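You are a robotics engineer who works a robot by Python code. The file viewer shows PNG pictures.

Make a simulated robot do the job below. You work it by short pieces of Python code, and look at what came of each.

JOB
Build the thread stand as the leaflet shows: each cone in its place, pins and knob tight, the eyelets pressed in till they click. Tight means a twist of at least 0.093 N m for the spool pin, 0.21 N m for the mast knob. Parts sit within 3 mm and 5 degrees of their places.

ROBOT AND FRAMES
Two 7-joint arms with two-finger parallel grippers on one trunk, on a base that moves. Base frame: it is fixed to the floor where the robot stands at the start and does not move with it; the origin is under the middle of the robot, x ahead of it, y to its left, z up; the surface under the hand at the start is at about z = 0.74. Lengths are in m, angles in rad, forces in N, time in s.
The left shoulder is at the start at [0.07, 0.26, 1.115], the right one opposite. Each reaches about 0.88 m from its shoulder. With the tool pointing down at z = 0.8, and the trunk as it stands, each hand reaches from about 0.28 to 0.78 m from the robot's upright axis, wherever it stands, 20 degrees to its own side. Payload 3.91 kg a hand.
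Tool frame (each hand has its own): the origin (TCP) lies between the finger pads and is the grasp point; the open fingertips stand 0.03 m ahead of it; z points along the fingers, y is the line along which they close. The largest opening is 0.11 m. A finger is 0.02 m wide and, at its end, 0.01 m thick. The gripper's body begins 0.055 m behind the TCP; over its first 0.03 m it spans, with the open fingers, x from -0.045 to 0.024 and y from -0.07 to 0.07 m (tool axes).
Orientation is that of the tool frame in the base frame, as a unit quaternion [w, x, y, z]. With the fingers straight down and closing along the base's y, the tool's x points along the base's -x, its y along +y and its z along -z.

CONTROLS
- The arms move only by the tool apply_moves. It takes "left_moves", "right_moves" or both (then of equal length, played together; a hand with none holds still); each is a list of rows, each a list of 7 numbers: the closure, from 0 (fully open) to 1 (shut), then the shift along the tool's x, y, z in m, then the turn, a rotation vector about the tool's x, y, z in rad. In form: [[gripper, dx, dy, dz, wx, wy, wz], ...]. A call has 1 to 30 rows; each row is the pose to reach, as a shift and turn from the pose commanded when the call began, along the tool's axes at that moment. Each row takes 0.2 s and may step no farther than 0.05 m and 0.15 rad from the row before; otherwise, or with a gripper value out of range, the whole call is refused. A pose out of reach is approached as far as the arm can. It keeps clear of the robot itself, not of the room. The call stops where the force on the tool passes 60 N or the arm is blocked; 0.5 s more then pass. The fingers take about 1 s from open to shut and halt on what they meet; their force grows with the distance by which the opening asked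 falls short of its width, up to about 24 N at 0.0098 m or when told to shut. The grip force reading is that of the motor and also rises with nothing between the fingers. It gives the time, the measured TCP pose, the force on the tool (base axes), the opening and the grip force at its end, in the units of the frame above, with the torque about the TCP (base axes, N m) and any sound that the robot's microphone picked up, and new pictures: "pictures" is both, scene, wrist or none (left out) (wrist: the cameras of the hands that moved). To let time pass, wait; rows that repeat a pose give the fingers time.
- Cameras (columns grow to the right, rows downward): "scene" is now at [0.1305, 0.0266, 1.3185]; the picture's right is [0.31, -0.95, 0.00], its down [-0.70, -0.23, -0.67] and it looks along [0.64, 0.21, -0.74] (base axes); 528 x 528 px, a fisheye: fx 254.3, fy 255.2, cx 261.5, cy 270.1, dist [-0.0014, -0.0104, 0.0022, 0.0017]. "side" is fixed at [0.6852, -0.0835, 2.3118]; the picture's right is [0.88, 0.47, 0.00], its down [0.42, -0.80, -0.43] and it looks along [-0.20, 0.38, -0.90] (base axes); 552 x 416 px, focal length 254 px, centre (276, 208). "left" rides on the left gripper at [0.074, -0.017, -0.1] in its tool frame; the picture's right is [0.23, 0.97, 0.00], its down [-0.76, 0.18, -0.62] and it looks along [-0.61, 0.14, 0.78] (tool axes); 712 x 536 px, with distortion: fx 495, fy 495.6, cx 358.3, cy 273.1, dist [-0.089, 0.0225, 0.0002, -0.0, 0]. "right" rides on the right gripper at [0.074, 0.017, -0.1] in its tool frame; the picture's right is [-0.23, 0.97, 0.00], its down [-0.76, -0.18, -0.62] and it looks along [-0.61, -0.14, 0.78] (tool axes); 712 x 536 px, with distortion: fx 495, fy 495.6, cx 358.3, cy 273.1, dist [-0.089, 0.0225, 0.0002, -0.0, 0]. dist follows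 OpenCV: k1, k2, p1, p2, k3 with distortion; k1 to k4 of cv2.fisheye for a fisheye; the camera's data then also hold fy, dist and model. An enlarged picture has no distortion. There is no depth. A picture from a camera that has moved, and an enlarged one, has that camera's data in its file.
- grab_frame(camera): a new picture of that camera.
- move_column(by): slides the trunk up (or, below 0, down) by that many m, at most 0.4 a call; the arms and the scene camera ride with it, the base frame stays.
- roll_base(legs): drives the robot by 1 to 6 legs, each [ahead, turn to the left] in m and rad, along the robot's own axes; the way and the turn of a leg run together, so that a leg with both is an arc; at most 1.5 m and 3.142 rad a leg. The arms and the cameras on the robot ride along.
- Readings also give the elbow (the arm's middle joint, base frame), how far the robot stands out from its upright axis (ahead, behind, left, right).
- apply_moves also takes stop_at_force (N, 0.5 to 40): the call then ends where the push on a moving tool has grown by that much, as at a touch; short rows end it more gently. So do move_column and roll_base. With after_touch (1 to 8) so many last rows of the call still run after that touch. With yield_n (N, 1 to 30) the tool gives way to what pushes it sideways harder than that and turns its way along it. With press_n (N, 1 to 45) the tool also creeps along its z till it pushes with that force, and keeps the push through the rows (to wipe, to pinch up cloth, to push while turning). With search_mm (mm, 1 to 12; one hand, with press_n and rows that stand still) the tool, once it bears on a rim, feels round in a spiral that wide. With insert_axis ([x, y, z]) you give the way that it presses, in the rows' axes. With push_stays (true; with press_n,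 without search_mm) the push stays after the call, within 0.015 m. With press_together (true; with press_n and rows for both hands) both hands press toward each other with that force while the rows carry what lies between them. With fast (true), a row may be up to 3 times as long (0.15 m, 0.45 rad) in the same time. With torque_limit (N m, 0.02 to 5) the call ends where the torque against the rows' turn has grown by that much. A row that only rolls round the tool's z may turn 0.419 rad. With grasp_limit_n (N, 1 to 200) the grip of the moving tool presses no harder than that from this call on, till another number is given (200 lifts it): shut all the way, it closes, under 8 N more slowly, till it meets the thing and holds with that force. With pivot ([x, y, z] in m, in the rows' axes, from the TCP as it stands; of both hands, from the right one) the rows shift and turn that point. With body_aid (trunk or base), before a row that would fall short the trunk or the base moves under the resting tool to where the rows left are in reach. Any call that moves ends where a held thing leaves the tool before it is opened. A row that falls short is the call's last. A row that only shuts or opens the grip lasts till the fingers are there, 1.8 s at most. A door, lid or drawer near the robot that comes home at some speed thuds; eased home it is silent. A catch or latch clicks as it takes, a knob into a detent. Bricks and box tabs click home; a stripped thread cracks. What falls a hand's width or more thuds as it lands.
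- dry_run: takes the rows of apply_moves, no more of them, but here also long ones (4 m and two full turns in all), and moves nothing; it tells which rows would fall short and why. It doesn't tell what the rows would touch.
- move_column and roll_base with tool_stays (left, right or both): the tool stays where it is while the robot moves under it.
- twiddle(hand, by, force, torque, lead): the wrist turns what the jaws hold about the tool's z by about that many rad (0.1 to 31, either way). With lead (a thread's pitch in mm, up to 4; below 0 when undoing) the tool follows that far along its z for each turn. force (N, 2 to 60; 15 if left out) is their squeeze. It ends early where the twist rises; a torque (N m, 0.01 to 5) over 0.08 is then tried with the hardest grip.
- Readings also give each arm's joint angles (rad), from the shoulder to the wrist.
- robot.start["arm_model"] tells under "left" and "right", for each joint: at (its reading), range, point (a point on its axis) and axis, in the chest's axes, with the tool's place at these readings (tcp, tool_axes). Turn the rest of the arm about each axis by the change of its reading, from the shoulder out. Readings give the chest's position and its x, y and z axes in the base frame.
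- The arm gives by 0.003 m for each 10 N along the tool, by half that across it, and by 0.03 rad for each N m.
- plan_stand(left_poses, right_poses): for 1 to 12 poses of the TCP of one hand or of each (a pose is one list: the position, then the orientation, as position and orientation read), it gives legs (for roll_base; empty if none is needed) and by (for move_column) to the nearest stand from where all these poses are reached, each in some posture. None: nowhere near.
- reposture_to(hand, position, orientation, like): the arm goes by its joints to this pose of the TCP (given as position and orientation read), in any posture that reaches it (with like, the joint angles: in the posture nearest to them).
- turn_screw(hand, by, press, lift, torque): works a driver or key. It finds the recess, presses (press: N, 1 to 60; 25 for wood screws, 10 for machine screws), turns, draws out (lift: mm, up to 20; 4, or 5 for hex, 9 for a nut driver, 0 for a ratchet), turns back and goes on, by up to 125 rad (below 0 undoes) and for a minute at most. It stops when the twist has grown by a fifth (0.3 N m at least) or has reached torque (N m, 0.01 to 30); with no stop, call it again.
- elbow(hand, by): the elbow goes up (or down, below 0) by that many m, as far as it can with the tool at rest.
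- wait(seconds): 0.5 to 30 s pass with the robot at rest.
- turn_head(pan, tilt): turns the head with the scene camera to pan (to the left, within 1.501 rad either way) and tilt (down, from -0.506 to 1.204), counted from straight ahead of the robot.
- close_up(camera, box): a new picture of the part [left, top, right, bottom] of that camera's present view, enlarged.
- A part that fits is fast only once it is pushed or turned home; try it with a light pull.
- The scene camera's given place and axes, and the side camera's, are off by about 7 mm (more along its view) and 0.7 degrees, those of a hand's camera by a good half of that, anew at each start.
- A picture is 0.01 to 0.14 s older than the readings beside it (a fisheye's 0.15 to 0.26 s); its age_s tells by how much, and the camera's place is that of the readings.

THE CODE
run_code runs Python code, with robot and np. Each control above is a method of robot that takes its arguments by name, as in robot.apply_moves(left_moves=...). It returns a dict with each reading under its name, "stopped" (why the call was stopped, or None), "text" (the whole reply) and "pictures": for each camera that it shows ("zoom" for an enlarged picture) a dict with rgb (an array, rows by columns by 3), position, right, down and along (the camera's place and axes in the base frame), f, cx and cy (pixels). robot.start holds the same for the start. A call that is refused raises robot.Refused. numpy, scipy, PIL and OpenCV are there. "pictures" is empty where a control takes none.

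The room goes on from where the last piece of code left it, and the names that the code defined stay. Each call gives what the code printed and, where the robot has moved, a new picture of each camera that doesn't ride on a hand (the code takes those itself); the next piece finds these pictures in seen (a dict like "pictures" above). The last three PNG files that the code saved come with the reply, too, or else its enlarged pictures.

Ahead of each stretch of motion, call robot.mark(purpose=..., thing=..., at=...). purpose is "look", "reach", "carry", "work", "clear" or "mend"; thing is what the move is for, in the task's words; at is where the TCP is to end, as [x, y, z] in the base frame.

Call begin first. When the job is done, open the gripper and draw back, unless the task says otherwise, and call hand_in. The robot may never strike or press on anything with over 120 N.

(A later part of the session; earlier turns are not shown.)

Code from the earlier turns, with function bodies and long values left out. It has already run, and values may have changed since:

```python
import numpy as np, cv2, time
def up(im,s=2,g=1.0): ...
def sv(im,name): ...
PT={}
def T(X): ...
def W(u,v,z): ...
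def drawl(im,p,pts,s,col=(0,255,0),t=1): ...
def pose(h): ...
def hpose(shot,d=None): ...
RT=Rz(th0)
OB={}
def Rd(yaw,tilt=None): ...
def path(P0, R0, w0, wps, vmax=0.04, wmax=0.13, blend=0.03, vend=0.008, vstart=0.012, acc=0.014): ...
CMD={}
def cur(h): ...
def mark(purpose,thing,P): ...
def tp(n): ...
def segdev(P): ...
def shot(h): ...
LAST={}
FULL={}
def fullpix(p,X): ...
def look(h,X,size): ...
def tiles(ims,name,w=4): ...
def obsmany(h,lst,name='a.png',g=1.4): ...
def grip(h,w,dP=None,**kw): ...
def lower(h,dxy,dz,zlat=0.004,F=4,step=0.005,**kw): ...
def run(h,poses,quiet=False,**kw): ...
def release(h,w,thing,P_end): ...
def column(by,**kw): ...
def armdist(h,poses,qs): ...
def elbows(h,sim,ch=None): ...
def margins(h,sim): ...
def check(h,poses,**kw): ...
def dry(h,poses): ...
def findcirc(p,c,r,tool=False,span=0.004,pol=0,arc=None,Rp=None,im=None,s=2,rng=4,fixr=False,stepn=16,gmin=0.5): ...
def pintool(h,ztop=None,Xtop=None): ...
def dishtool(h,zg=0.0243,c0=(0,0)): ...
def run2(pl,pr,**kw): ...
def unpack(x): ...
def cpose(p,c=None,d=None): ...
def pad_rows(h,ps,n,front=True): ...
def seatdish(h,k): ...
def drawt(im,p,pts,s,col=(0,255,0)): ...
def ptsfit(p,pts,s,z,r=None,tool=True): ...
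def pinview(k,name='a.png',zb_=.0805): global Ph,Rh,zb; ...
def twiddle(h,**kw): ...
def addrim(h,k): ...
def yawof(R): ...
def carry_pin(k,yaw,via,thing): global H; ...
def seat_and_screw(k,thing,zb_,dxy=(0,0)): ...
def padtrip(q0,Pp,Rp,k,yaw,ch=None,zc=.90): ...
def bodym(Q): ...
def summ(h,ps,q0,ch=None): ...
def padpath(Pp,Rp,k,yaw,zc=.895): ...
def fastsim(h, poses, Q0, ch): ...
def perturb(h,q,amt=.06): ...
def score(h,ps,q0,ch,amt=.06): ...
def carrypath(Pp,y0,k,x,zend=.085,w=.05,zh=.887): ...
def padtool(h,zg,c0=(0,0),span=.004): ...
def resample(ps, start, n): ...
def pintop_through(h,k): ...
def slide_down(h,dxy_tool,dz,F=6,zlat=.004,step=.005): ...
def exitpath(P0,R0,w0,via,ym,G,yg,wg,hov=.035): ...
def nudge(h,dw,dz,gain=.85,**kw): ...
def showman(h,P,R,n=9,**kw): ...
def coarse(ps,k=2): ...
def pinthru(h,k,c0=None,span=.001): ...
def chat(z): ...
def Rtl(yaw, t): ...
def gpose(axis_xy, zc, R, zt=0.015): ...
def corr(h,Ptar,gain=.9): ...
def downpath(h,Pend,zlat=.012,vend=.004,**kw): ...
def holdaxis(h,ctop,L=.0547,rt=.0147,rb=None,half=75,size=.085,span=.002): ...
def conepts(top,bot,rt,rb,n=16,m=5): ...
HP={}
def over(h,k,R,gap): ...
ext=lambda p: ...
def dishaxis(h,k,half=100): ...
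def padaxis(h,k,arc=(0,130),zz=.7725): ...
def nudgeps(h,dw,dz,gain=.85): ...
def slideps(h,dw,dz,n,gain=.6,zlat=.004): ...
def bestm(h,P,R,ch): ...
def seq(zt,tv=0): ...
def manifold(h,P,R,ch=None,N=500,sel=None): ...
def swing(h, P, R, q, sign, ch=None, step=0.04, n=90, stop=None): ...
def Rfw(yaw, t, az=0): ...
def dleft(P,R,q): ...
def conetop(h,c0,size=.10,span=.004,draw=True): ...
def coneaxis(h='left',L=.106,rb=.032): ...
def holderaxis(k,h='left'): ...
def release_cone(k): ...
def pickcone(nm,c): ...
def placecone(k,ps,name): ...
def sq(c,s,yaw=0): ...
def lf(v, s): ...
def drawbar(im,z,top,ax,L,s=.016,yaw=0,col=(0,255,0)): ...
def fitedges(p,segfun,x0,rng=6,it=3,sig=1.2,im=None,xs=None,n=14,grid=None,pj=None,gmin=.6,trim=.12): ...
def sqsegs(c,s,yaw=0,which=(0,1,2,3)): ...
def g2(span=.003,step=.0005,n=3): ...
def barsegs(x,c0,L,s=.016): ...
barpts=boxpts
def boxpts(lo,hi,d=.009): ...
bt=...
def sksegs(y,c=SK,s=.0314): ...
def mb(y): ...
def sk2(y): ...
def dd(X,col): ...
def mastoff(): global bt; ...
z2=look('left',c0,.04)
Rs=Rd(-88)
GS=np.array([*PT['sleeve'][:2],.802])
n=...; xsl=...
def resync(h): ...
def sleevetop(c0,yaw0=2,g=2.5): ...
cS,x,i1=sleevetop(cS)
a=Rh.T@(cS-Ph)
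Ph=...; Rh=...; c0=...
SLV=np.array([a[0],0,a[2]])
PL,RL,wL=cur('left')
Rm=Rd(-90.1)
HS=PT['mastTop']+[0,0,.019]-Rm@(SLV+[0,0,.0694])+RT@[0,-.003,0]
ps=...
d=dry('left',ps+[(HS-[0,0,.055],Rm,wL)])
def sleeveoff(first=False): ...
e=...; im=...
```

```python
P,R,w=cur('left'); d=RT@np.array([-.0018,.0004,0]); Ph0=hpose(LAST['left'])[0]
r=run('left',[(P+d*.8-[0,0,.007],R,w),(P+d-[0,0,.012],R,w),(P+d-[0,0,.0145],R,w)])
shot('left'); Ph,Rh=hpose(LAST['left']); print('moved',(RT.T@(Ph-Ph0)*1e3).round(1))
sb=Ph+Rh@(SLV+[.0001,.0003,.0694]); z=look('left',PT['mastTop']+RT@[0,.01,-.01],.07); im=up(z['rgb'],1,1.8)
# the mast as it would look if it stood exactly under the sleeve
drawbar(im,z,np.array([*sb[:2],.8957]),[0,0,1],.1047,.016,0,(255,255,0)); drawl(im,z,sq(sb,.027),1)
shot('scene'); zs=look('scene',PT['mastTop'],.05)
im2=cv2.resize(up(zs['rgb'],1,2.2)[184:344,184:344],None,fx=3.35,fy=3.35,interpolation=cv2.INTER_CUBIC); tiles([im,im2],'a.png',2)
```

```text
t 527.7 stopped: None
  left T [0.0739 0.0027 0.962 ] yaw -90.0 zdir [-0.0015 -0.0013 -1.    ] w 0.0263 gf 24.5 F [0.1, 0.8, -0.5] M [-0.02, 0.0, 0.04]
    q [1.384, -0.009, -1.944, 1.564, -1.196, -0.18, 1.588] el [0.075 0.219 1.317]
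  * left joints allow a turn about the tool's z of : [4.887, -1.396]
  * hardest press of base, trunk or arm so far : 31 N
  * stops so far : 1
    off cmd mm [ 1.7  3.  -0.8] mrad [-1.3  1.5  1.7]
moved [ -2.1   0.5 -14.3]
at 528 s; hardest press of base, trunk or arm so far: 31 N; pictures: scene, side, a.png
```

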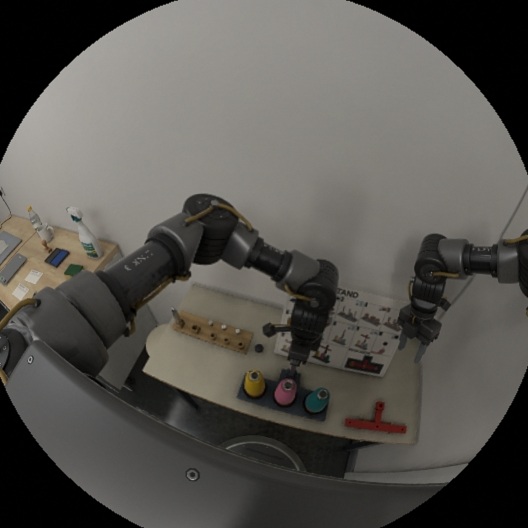

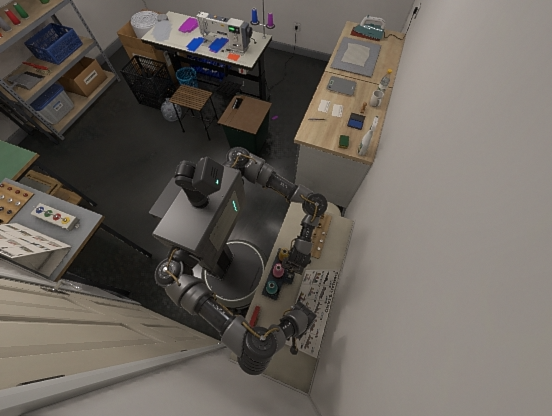

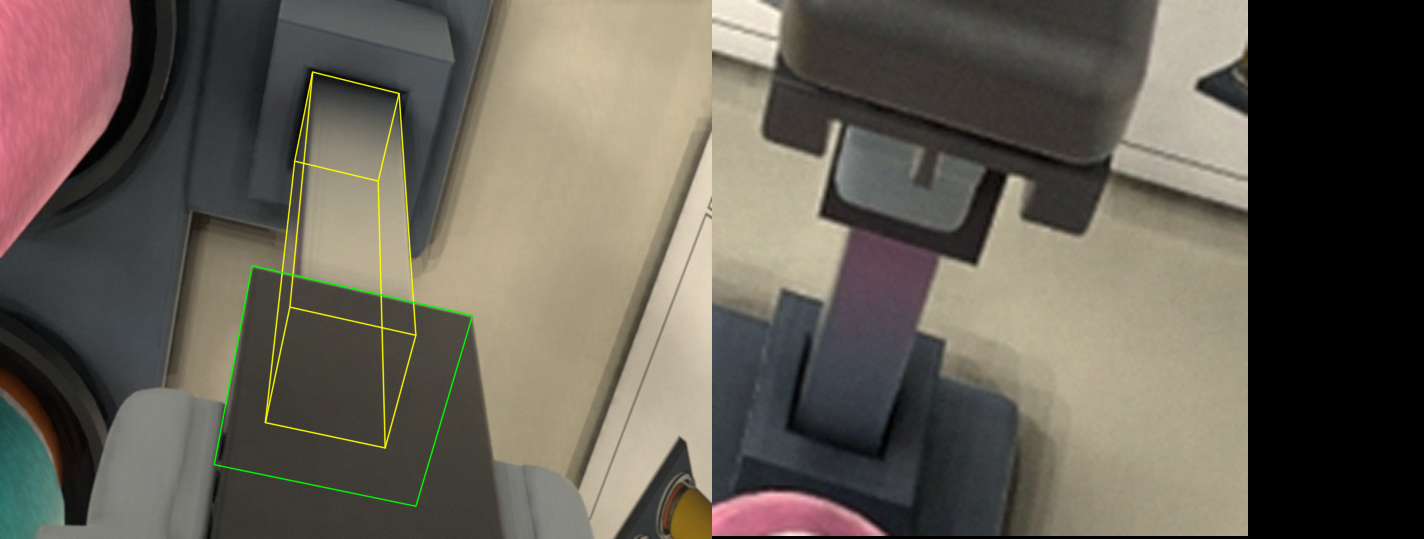

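```python
ps=slideps('left',np.zeros(3),.046,10,zlat=.004)
r=run('left',ps,stop_at_force=8)
shot('left'); Ph,Rh=hpose(LAST['left']); print('sleeve bottom',T(Ph+Rh@(SLV+[0,0,.0694])))
c0=Ph+Rh@SLV; z=look('left',c0-[0,0,.025],.10); im=up(z['rgb'],1,2); drawbar(im,z,c0,Rh@[0,0,-1],.0694,.027,yawof(Rh)+90); sv(im,'a.png')
```

```text
t 530.7 stopped: stopped in row 12 (left hand): the force on the tool changed by as much as was asked; the commanded pose now lies on the row's line, as far along as the tool got
  left T [0.0733 0.0031 0.9262] yaw -90.0 zdir [-0.0015 -0.0013 -1.    ] w 0.0263 gf 24.5 F [0.8, 0.3, 0.9] M [0.0, 0.0, 0.02]
    q [1.318, -0.023, -1.977, 1.477, -1.147, -0.213, 1.52] el [0.073 0.216 1.293]
  * left joints allow a turn about the tool's z of : [4.712, -1.571]
  * hardest press of base, trunk or arm so far : 31 N
  * stops so far : 1
    off cmd mm [1.  3.4 9.4] mrad [-1.3  1.5  1.7]
sleeve bottom [ 0.0735 -0.0002  0.8635]
at 531 s; hardest press of base, trunk or arm so far: 31 N; pictures: scene, side, a.png
```

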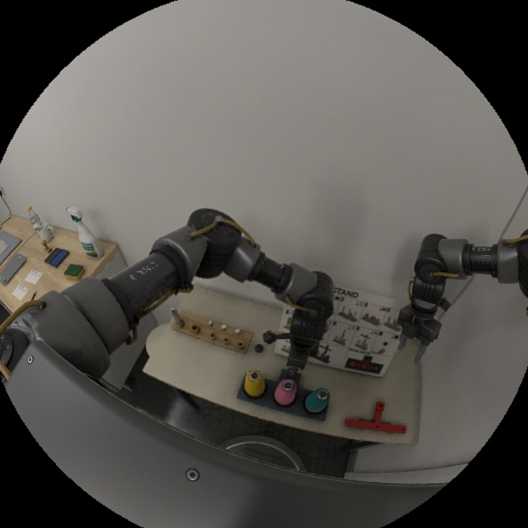

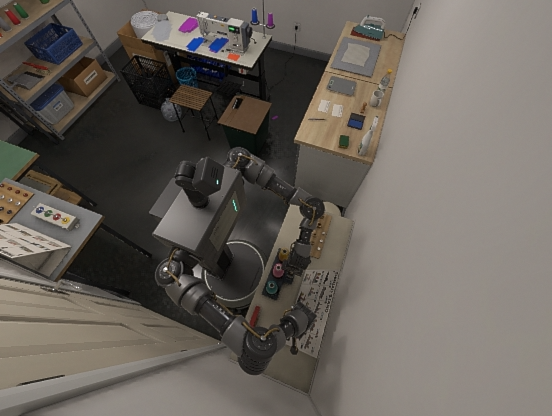

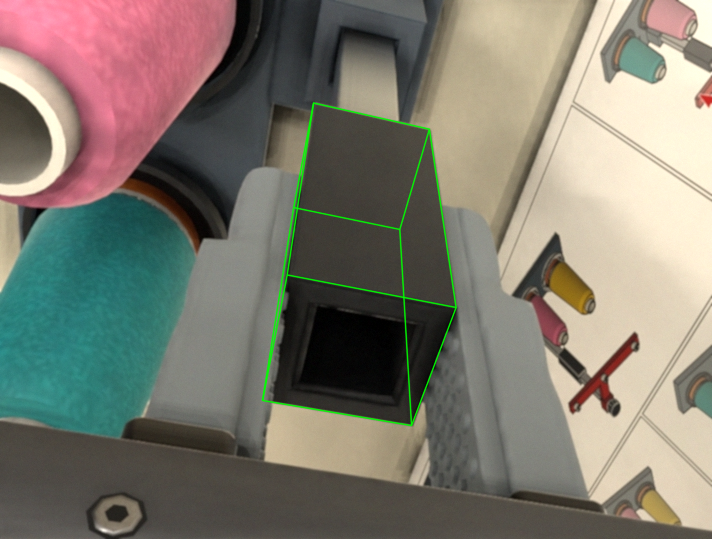

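```python
def extra(r): print([l for l in r['text'].split('\n') if not l.startswith(('left_','right_','chest','head','trunk','robot x','stands','time','left joints','right joints','hardest','stops so'))])
mark('work','sleeve',pose('left')[0])
P,R,w=cur('left'); z0=pose('left')[0][2]
r=run('left',[(P,R,w)]*4,press_n=16); dzp=(pose('left')[0][2]-z0)*1e3; print('dz mm',dzp); extra(r)
if abs(dzp)<1.2:
    CMD['left']=(P,R)
    mark('clear','sleeve',pose('left')[0]); r=grip('left',.043); shot('left'); Ph,Rh=hpose(LAST['left'])
    PT['slTop'],x,im=sleevetop(Ph+Rh@SLV,0); sv(im,'a.png')
    OB['slv']=('cyl',*tp('slTop')[:2],.863,.9335,.019,.019)
    PL,RL,wL=cur('left'); GU=np.array([*PT['mastUp'][:2],.85])
    ps=path(PL,RL,wL,[(PL+RT@[0,.015,.05],None,None,.025),(W(.135,.40,.945),Rd(-90),.036,.06),(GU+[0,0,.066]+RT@[0,-.003,.004],None,None)],vend=.005)
    d=dry('left',ps+[(GU,Rd(-90),.036)]); print(len(ps),d); check('left',ps+[(GU,Rd(-90),.036)],thr=.03)
```

```text
t 531.6 stopped: None
  left T [0.0729 0.003  0.9259] yaw -89.9 zdir [-0.0002 -0.0028 -1.    ] w 0.0263 gf 24.7 F [0.1, 1.1, 16.6] M [0.02, 0.01, 0.01]
    q [1.314, -0.023, -1.977, 1.473, -1.145, -0.216, 1.517] el [0.071 0.217 1.293]
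  * left joints allow a turn about the tool's z of : [4.712, -1.571]
  * hardest press of base, trunk or arm so far : 31 N
  * stops so far : 1
    off cmd mm [ 0.7  3.2 -0.3] mrad [-2.8  0.2  3.2]
dz mm -0.300000000000078
[]
t 533.3 stopped: None
  left T [0.0754 0.0017 0.9265] yaw -89.9 zdir [-0.0015 -0.0013 -1.    ] w 0.0432 gf 0.2 F [-0.6, -0.2, 0.3] M [0.01, -0.03, 0.02]
    q [1.316, -0.021, -1.976, 1.473, -1.148, -0.215, 1.518] el [0.071 0.217 1.293]
  * left joints allow a turn about the tool's z of : [4.712, -1.571]
  * hardest press of base, trunk or arm so far : 31 N
  * stops so far : 1
    off cmd mm [3.2 2.  0.3] mrad [-1.3  1.5  3.2]
sleeve top [ 0.0747 -0.      0.9329] yaw 0.37 size 27.00 56 0.55 in tool [-0.0023 -0.0006 -0.0068]
15 (0, 'every row is in reach')
 check left 16 rows; ik err max 0.0000 q end [ 1.24  0.76 -2.14  1.17 -0.74  0.06  0.52] | finger-slv -0mm@0, finger-mastUp 6mm@15, finger-mast 21mm@0, finger-coneMp 29mm@0
   margins [1.52 0.4  0.43 0.73 0.25 1.78 1.4 ] elbow v 0.22 0.52 z 1.29 1.35
at 533 s; hardest press of base, trunk or arm so far: 31 N; pictures: scene, side, a.png
```

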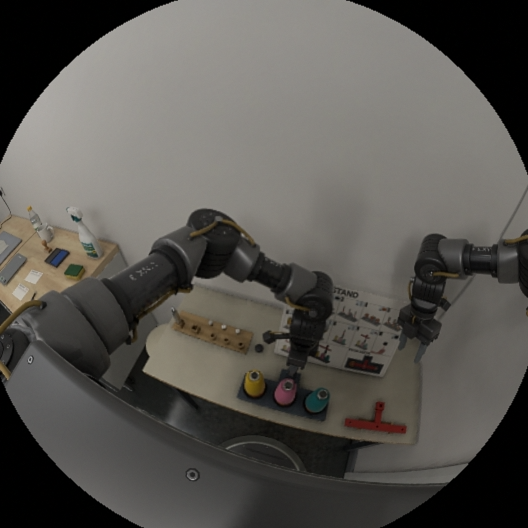

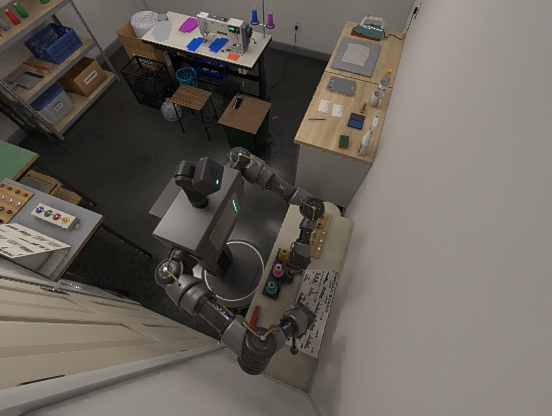

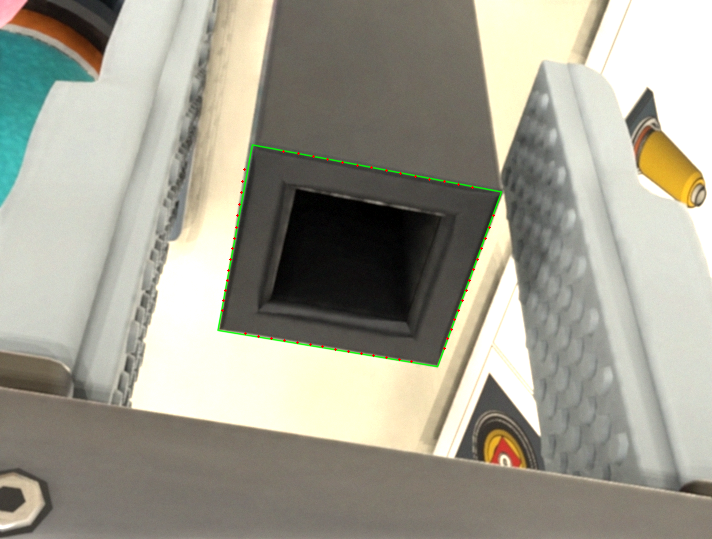

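```python
mark('reach','upper mast',GU)
r=run('left',ps); resync('left'); shot('left')
z=look('left',PT['mastUp']-[0,0,.012],.045); im=up(z['rgb'],1,1.4); zU=z
cU,r1,n1,_=findcirc(z,PT['mastUp'],.0026,span=.003,im=im,s=1,rng=4); print(T(cU),r1,n1)
for dz,s_,col in ((.012,.011,(255,255,0)),(.026,.016,(0,255,255))): drawl(im,z,sq(cU-[0,0,dz],s_),1,col)
tiles([im,FULL['left']['rgb']],'a.png',2); sv(up(z['rgb'],2,1.4),'b.png')
```

```text
t 536.7 stopped: None
  left T [0.1419 0.4564 0.9117] yaw -89.8 zdir [ 0.0013 -0.0015 -1.    ] w 0.0361 gf 0.1 F [-1.0, -0.2, 0.5] M [0.0, -0.02, 0.02]
    q [1.384, 0.855, -2.126, 1.358, -0.864, 0.016, 0.564] el [-0.025  0.522  1.331]
  * left joints allow a turn about the tool's z of : [3.665, -2.618]
  * hardest press of base, trunk or arm so far : 31 N
  * stops so far : 1
    off cmd mm [-1.1  4.2 -8.3] mrad [-1.5 -1.3  2.7]
[0.1421 0.456  0.8733] 0.0027130307239731036 79
at 537 s; hardest press of base, trunk or arm so far: 31 N; pictures: scene, side, a.png, b.png
```

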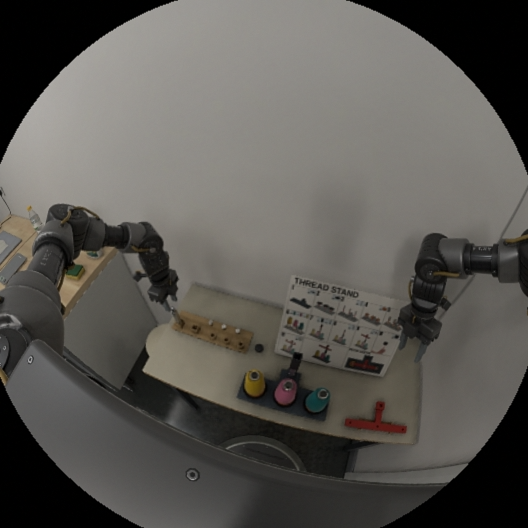

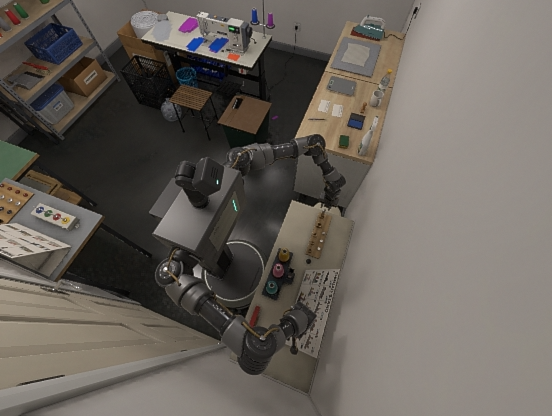

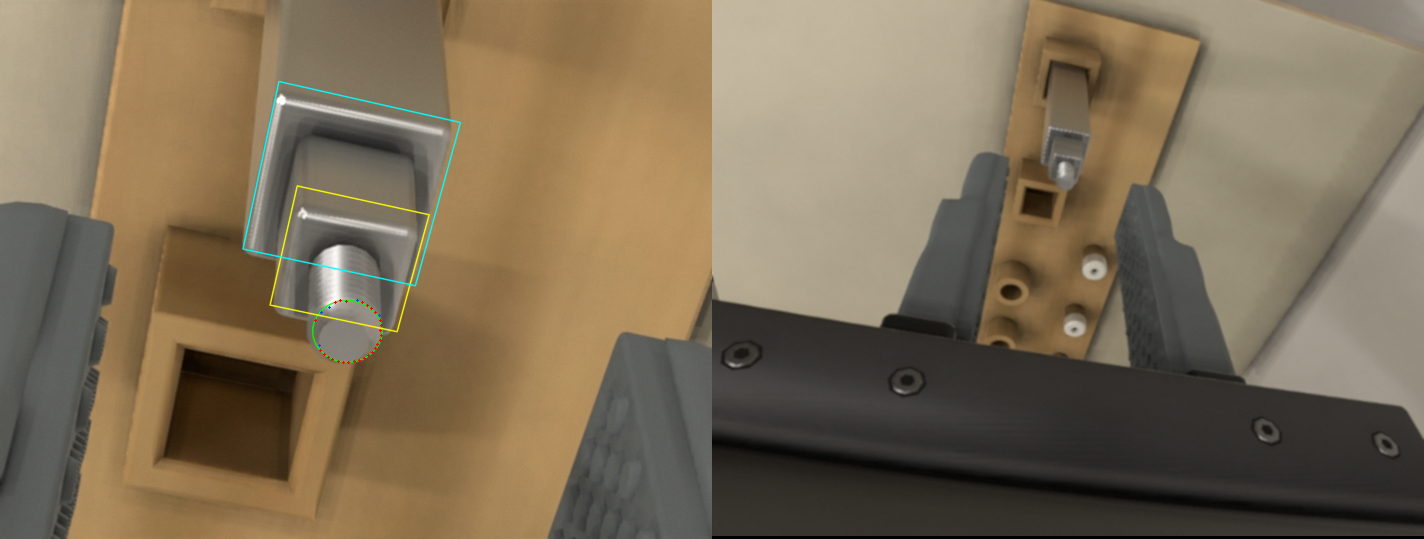

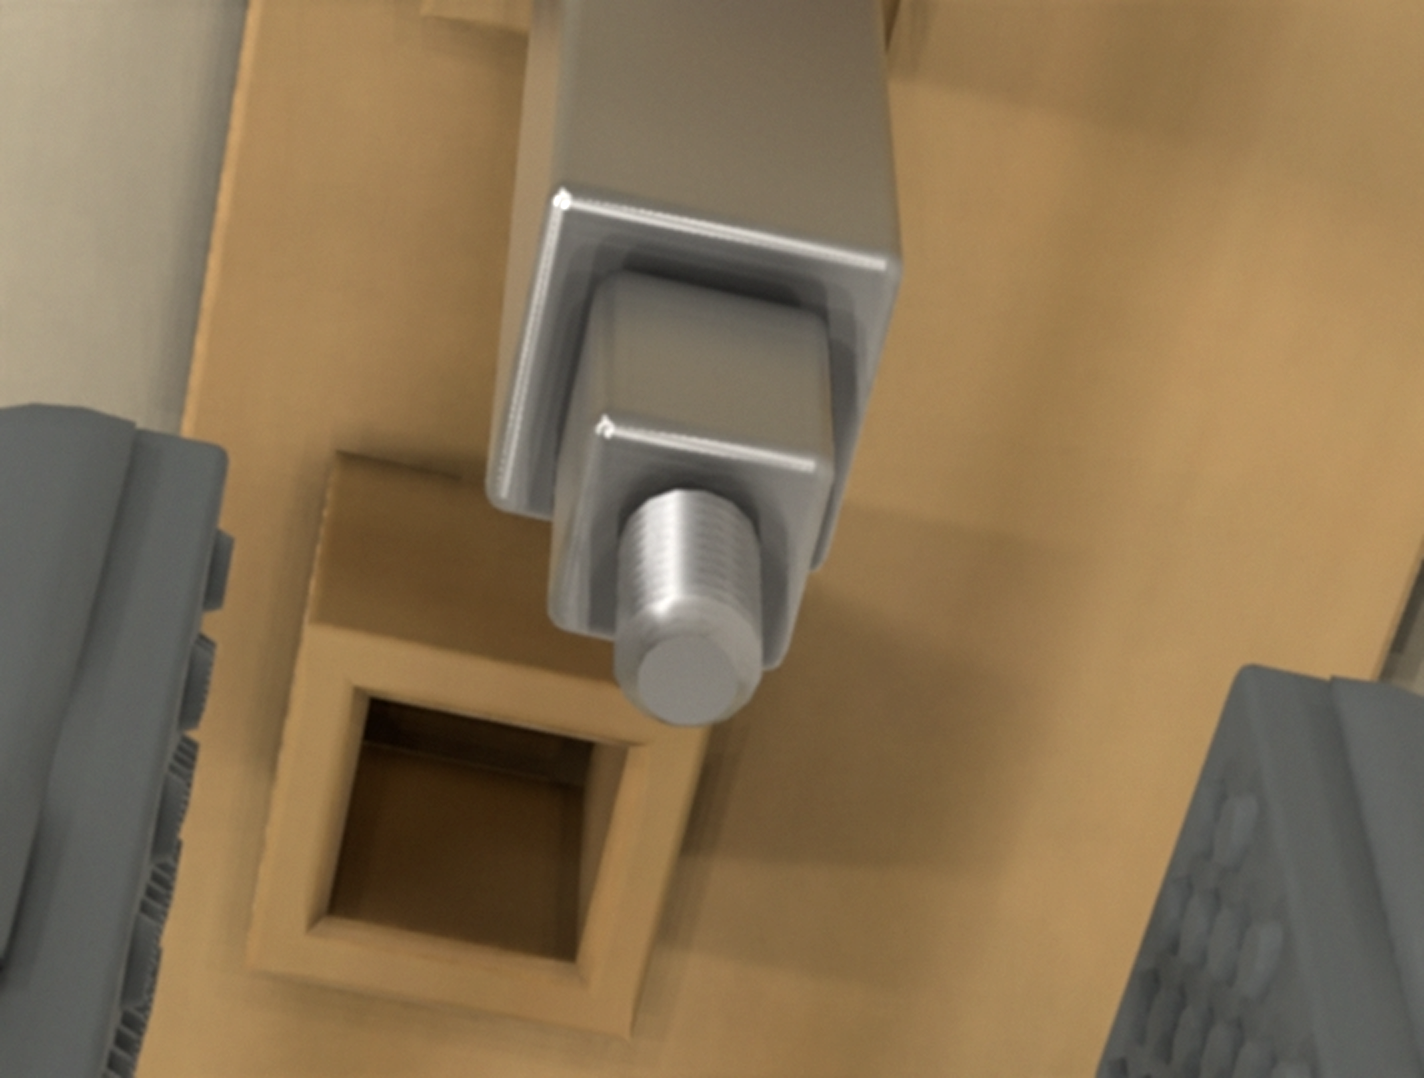

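```python
cU=cU+RT@[-.0002,-.0006,0]
Ph,Rh=hpose(LAST['left']); e=corr('left',np.array([*cU[:2],.838])+Rh@[.0008,0,0],.85); ps=downpath('left',e,zlat=.012); print(dry('left',ps))
r=run('left',ps)
def studtop(h,c0,size=.03,span=.003,g=1.4):
    z=look(h,c0-[0,0,.003],size); im=up(z['rgb'],1,g)
    c,r1,n1,_=findcirc(z,c0-[0,0,.001],.003,span=span,im=im,s=1,rng=4,arc=(180,95),fixr=True); c=c+[0,0,.001]
    Ph,Rh=hpose(LAST[h]); print('stud',T(c),n1,'in tool',Rh.T@(c-Ph)); return c,im,z
shot('left'); cU,im,z=studtop('left',cU,.04); Ph,Rh=hpose(LAST['left']); a=Rh.T@(cU-Ph)
drawl(im,z,sq(cU-[0,0,.0105],.010),1,(255,255,0)); drawl(im,z,sq(cU-[0,0,.0265],.016),1,(0,255,255))
tiles([im,FULL['left']['rgb']],'a.png',2)
```

```text
(0, 'every row is in reach')
t 538.1 stopped: None
  left T [0.1429 0.4579 0.838 ] yaw -89.9 zdir [-0.0015 -0.0013 -1.    ] w 0.0361 gf 0.1 F [0.0, 0.7, -0.3] M [0.02, 0.01, -0.04]
    q [1.208, 0.749, -2.117, 1.124, -0.742, 0.065, 0.501] el [-0.018  0.491  1.273]
  * left joints allow a turn about the tool's z of : [3.665, -6.283]
  * hardest press of base, trunk or arm so far : 31 N
  * stops so far : 1
    off cmd mm [ 0.8  1.4 -0. ] mrad [-1.3  1.5  1.4]
stud [0.1425 0.4581 0.8733] 17 in tool [ 0.0006  0.     -0.0343]
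at 538 s; hardest press of base, trunk or arm so far: 31 N; pictures: scene, side, a.png
```

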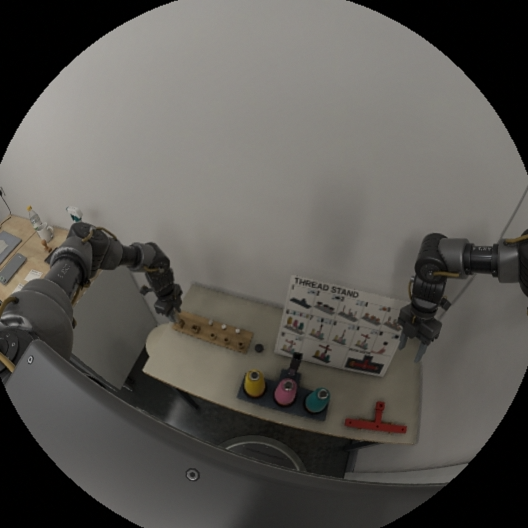

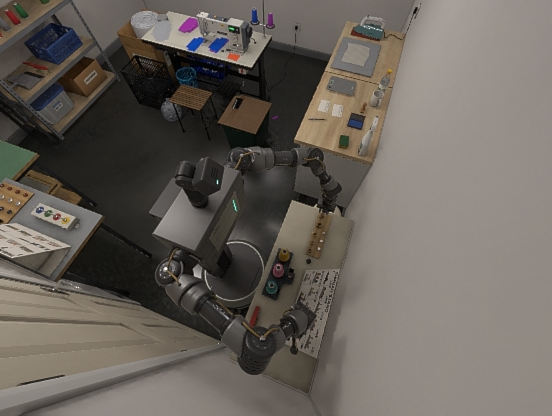

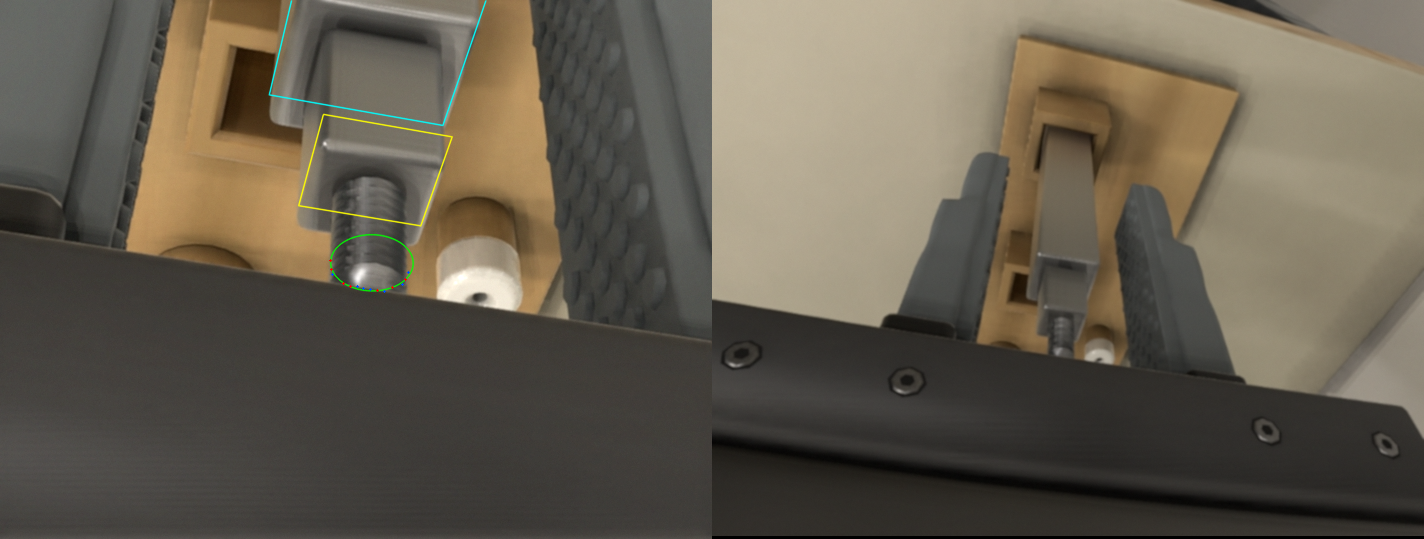

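```python
r=grip('left',.004); shot('left'); Ph,Rh=hpose(LAST['left'])
zb=Ph[2]-.7465; UM=np.array([-.002,0,zb]); print(zb)
z=look('left',Ph+Rh@[-.002,0,.01],.09); im0=up(z['rgb'],1,1.4); drawbar(im0,z,Ph+Rh@(UM-[0,0,.1003]),[0,0,1],.075,.016,0)
OB.pop('mastUp',None); HP['left']=barpts(UM,.016,-.035,zb+.002)
PL,RL,wL=cur('left'); Rm=Rd(-90); HS=PT['slTop']+[0,0,.013]-Rm@UM+RT@[0,-.001,0]
ps=path(PL,RL,wL,[(PL+[0,0,.10],None,None,.05),(W(.09,.14,HS[2]+.006),Rm,None,.06),(HS+[0,0,.009],None,None,.009),(HS,None,None)],vend=.005,vstart=.008,acc=.009)
print([T(p[0]).round(3) for p in ps[:6]])
d=dry('left',ps+[(HS-[0,0,.05],Rm,wL)]); print(len(ps),d); check('left',ps,held=HP['left'],thr=.03); sv(im0,'a.png')
```

```text
t 538.9 stopped: None
  left T [0.1427 0.4577 0.8379] yaw -89.9 zdir [ 0.  0. -1.] w 0.0156 gf 23.6 F [-0.3, 0.6, -0.4] M [0.0, -0.03, -0.06]
    q [1.206, 0.749, -2.115, 1.126, -0.742, 0.065, 0.501] el [-0.018  0.491  1.273]
  * left joints allow a turn about the tool's z of : [3.665, -6.283]
  * hardest press of base, trunk or arm so far : 31 N
  * stops so far : 1
    off cmd mm [ 0.6  1.2 -0.1] mrad [0.  0.  1.4]
0.09239327832792033
[array([0.142, 0.456, 0.85 ]), array([0.142, 0.456, 0.871]), array([0.142, 0.456, 0.9  ]), array([0.14 , 0.442, 0.934]), array([0.134, 0.409, 0.954]), array([0.128, 0.373, 0.966])]
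19 (0, 'every row is in reach')
 check left 19 rows; ik err max 0.0001 q end [ 1.53  0.01 -1.86  1.7  -1.29 -0.08  1.71] | held-rack 9mm@0, held-slv 10mm@18, held-table 16mm@0
   margins [1.41 0.41 0.45 0.59 0.17 1.85 1.29] elbow v 0.22 0.53 z 1.28 1.38
at 539 s; hardest press of base, trunk or arm so far: 31 N; pictures: scene, side, a.png
```

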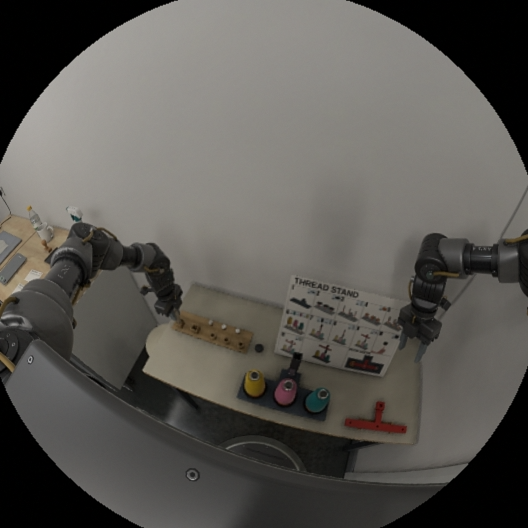

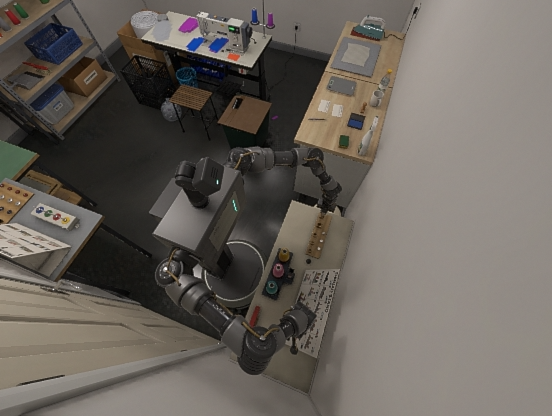

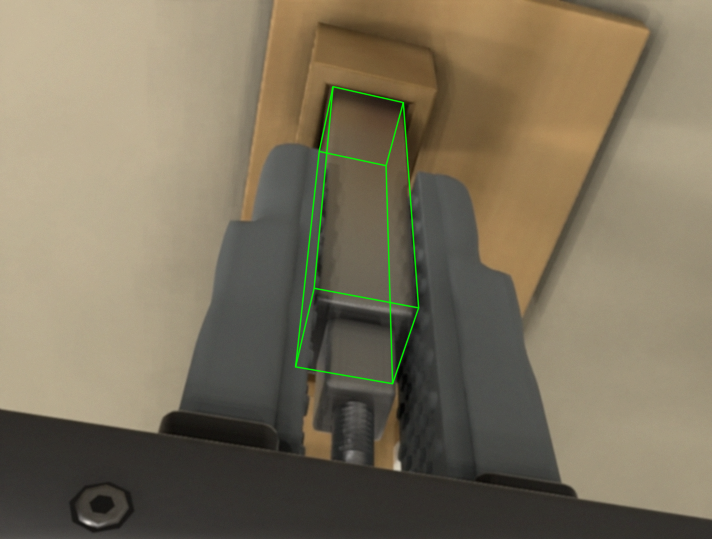

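```python
mark('carry','upper mast',HS-[0,0,.046])
r=run('left',ps)
def upoff(x0=(0,0),grid=True):
    global bt
    shot('left'); Ph,Rh=hpose(LAST['left']); bt=Ph+Rh@UM; st=PT['slTop']
    z=look('left',st+[0,0,.004],.05); im=up(z['rgb'],1,2)
    xs,n,e=fitedges(z,lambda y:sqsegs(st+RT@[y[0],y[1],0],.027,y[2],(0,1,3)),[0,0,0],im=im,rng=5,grid=g2(.003),xs=[1e-3,1e-3,1.]); print('sleeve',xs,n,e)
    xm,n,e=fitedges(z,mb,x0,im=im,rng=4,grid=g2(.002,n=2) if grid else None); print('mast',xm,n,e)
    e=(st+RT@[xs[0],xs[1],0])-(bt+RT@[xm[0],xm[1],0]); print('offset',(RT.T@e*1e3).round(2))
    shot('scene'); zs=look('scene',st+[0,0,.005],.05)
    im2=cv2.resize(up(zs['rgb'],1,2.4)[184:344,184:344],None,fx=3.35,fy=3.35,interpolation=cv2.INTER_CUBIC); tiles([im,im2],'a.png',2)
    return e,xm
e,xm=upoff()
```

```text
t 543.1 stopped: None
  left T [ 0.0761 -0.0007  1.039 ] yaw -89.9 zdir [ 0.  0. -1.] w 0.0156 gf 23.9 F [0.3, 0.6, -0.4] M [0.01, 0.0, -0.06]
    q [1.56, -0.009, -1.927, 1.7, -1.218, -0.052, 1.719] el [0.086 0.215 1.386]
  * left joints allow a turn about the tool's z of : [4.887, -1.222]
  * hardest press of base, trunk or arm so far : 31 N
  * stops so far : 1
    off cmd mm [ 1.4 -1.6  0.7] mrad [0.  0.  1.4]
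sleeve [-0.0008  0.      0.0321] 39 0.6259937605678036
mast [-0.0001 -0.0013] 28 0.22749100508236847
offset [ -1.69   3.01 -13.14]
at 543 s; hardest press of base, trunk or arm so far: 31 N; pictures: scene, side, a.png
```

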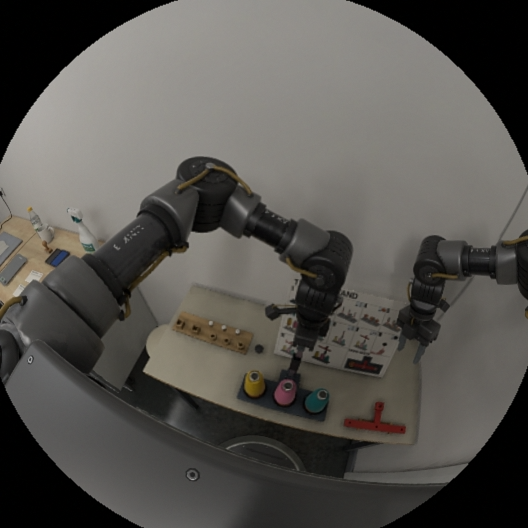

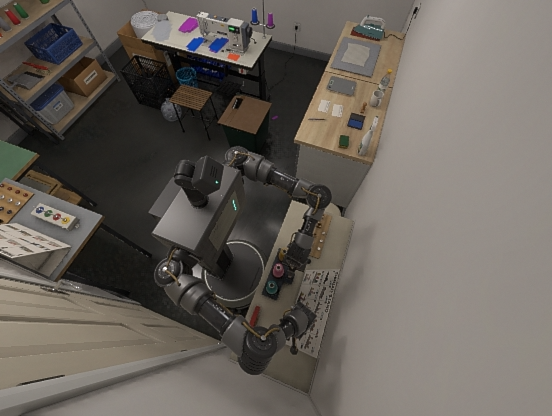

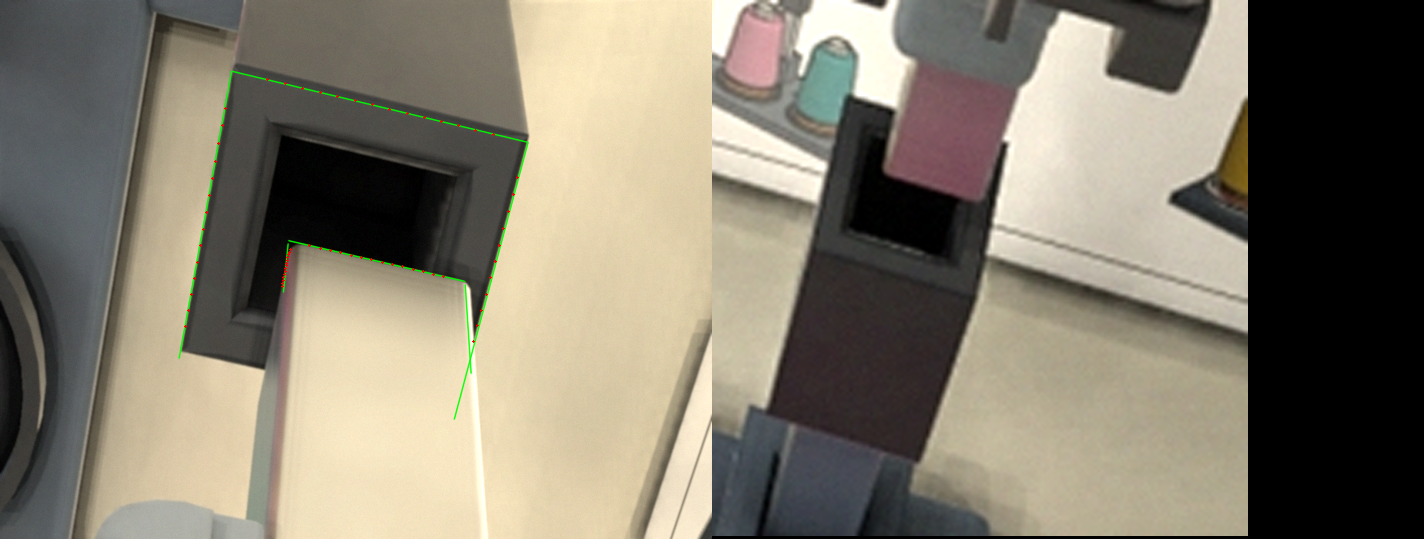

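```python
P,R,w=cur('left'); d=RT@np.array([-.0018,.0028,0])
r=run('left',[(P+d*.85-[0,0,.005],R,w),(P+d-[0,0,.0085],R,w)])
e,xm=upoff((.0002,-.0013),False)
```

```text
t 543.9 stopped: None
  left T [0.0733 0.0025 1.032 ] yaw -89.9 zdir [ 0.  0. -1.] w 0.0156 gf 24.3 F [-0.8, 0.1, -1.4] M [0.0, -0.01, -0.01]
    q [1.548, -0.003, -1.934, 1.703, -1.211, -0.07, 1.716] el [0.087 0.22  1.381]
  * left joints allow a turn about the tool's z of : [4.887, -1.222]
  * hardest press of base, trunk or arm so far : 31 N
  * stops so far : 1
    off cmd mm [ 0.4 -1.3  2.2] mrad [0.  0.  1.4]
sleeve [-0.0016 -0.0003 -0.1633] 39 0.4962335771965531
mast [ 0.0003 -0.0013] 30 0.08648156058236858
offset [-0.83  0.63 -6.35]
at 544 s; hardest press of base, trunk or arm so far: 31 N; pictures: scene, side, a.png
```

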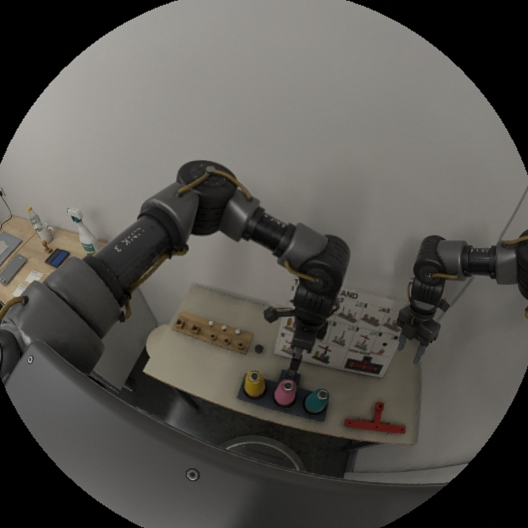

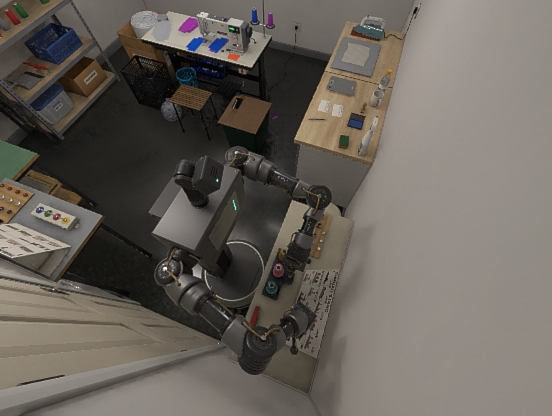

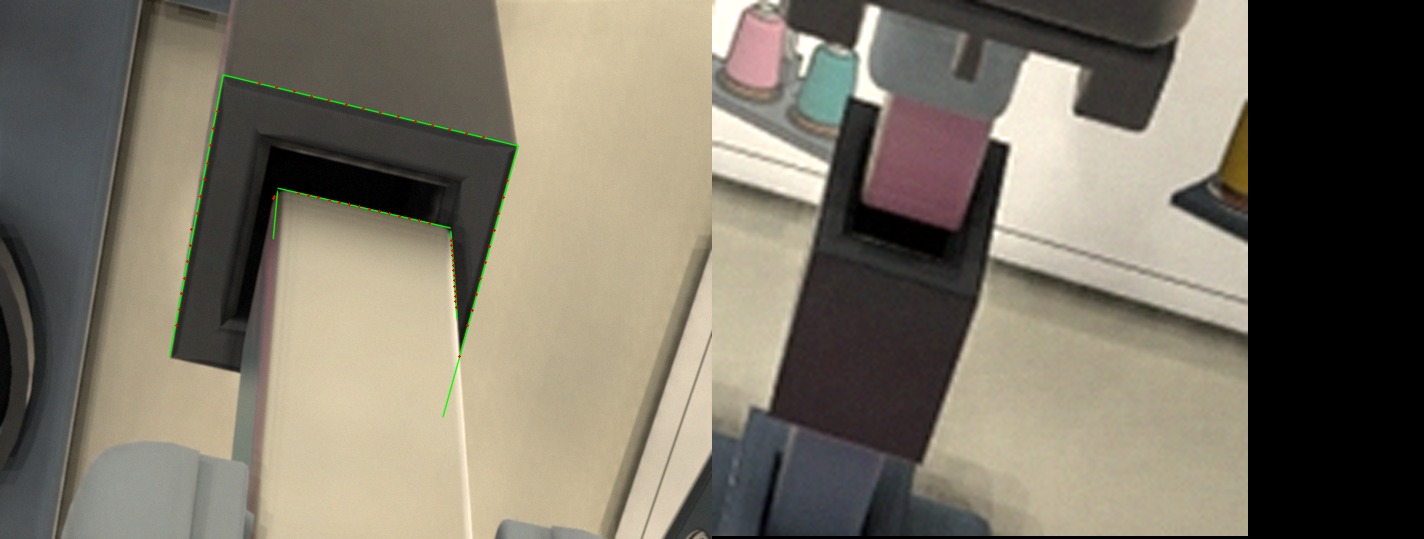

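```python
ps=slideps('left',RT@np.array([-.0005,.0008,0]),.048,11,gain=1.,zlat=.004)
r=run('left',ps,stop_at_force=8)
shot('left'); Ph,Rh=hpose(LAST['left']); print('bottom',T(Ph+Rh@UM))
z=look('left',Ph+Rh@[-.002,0,.015],.10); im0=up(z['rgb'],1,1.6); drawbar(im0,z,Ph+Rh@(UM-[.001,0,.1003]),Rh@[0,0,-1],.068,.016,0); sv(im0,'a.png')
```

```text
t 547.1 stopped: stopped in row 13 (left hand): the force on the tool changed by as much as was asked; the commanded pose now lies on the row's line, as far along as the tool got
  left T [0.0745 0.0025 0.9912] yaw -89.9 zdir [-0.0015 -0.0013 -1.    ] w 0.0156 gf 24.1 F [0.5, 0.8, 0.5] M [-0.02, 0.03, -0.02]
    q [1.468, -0.014, -1.976, 1.627, -1.171, -0.122, 1.655] el [0.083 0.215 1.349]
  * left joints allow a turn about the tool's z of : [4.887, -1.396]
  * hardest press of base, trunk or arm so far : 31 N
  * stops so far : 1
    off cmd mm [ 2.1 -2.1  9.4] mrad [-1.3  1.5  1.4]
bottom [0.0742 0.0009 0.8991]
at 547 s; hardest press of base, trunk or arm so far: 31 N; pictures: scene, side, a.png
```

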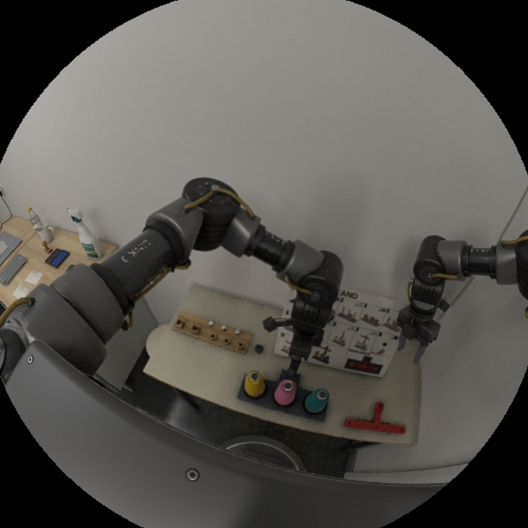

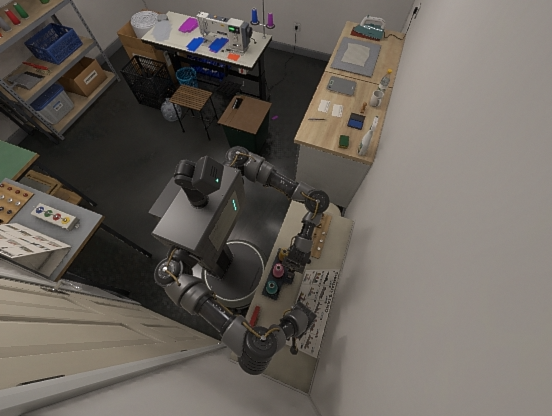

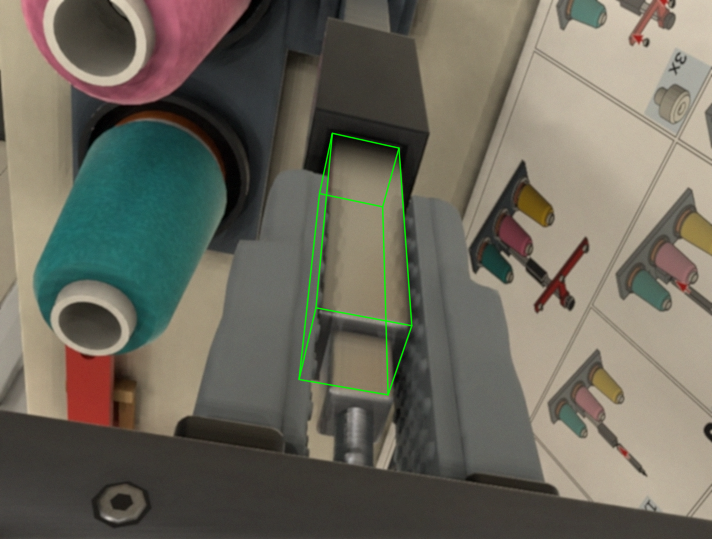

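```python
mark('work','upper mast',pose('left')[0])
P,R,w=cur('left'); z0=pose('left')[0][2]
r=run('left',[(P,R,w)]*4,press_n=16); dzp=(pose('left')[0][2]-z0)*1e3; print('dz mm',dzp); extra(r)
if abs(dzp)<1.2:
    CMD['left']=(P-[0,0,.006],R)
    mark('clear','upper mast',pose('left')[0]); r=grip('left',.036); shot('left'); Ph,Rh=hpose(LAST['left'])
    c0=Ph+Rh@(UM-[.001,0,.1003]); z2=look('left',c0+[0,0,.008],.04); im=up(z2['rgb'],1,1.5)
    drawl(im,z2,sq(c0,.016),1); drawl(im,z2,sq(c0+[0,0,.016],.010),1); print(T(c0))
    shot('right'); za=look('right',W(.005,-.332,.755),.12); zb_=look('right',W(-.039,-.332,.755),.26)
    tiles([im,up(za['rgb'],1,1.6),up(zb_['rgb'],1,1.6),FULL['right']['rgb']],'a.png',2)
```

```text
t 548.4 stopped: None
  left T [0.0744 0.002  0.9908] yaw -89.9 zdir [ 0.0013 -0.0015 -1.    ] w 0.0156 gf 24.6 F [-1.4, -0.7, 15.3] M [0.01, 0.04, 0.04]
    q [1.464, -0.014, -1.976, 1.621, -1.169, -0.126, 1.649] el [0.082 0.216 1.349]
  * left joints allow a turn about the tool's z of : [4.887, -1.396]
  * hardest press of base, trunk or arm so far : 31 N
  * stops so far : 1
    off cmd mm [ 2.  -2.6 -0.4] mrad [-1.5 -1.3  1.4]
dz mm -0.39999999999995595
[]
t 549.9 stopped: None
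  left T [0.0756 0.0023 0.9911] yaw -89.9 zdir [-0.0028  0.0002 -1.    ] w 0.0358 gf 0.2 F [-0.4, -0.5, -0.8] M [-0.01, -0.01, -0.02]
    q [1.466, -0.014, -1.974, 1.62, -1.175, -0.12, 1.649] el [0.081 0.219 1.349]
  * left joints allow a turn about the tool's z of : [4.887, -1.396]
  * hardest press of base, trunk or arm so far : 31 N
  * stops so far : 1
    off cmd mm [ 3.2 -2.3  5.9] mrad [0.2 2.8 1.4]
[ 0.0758 -0.0001  0.9984]
at 550 s; hardest press of base, trunk or arm so far: 31 N; pictures: scene, side, a.png
```

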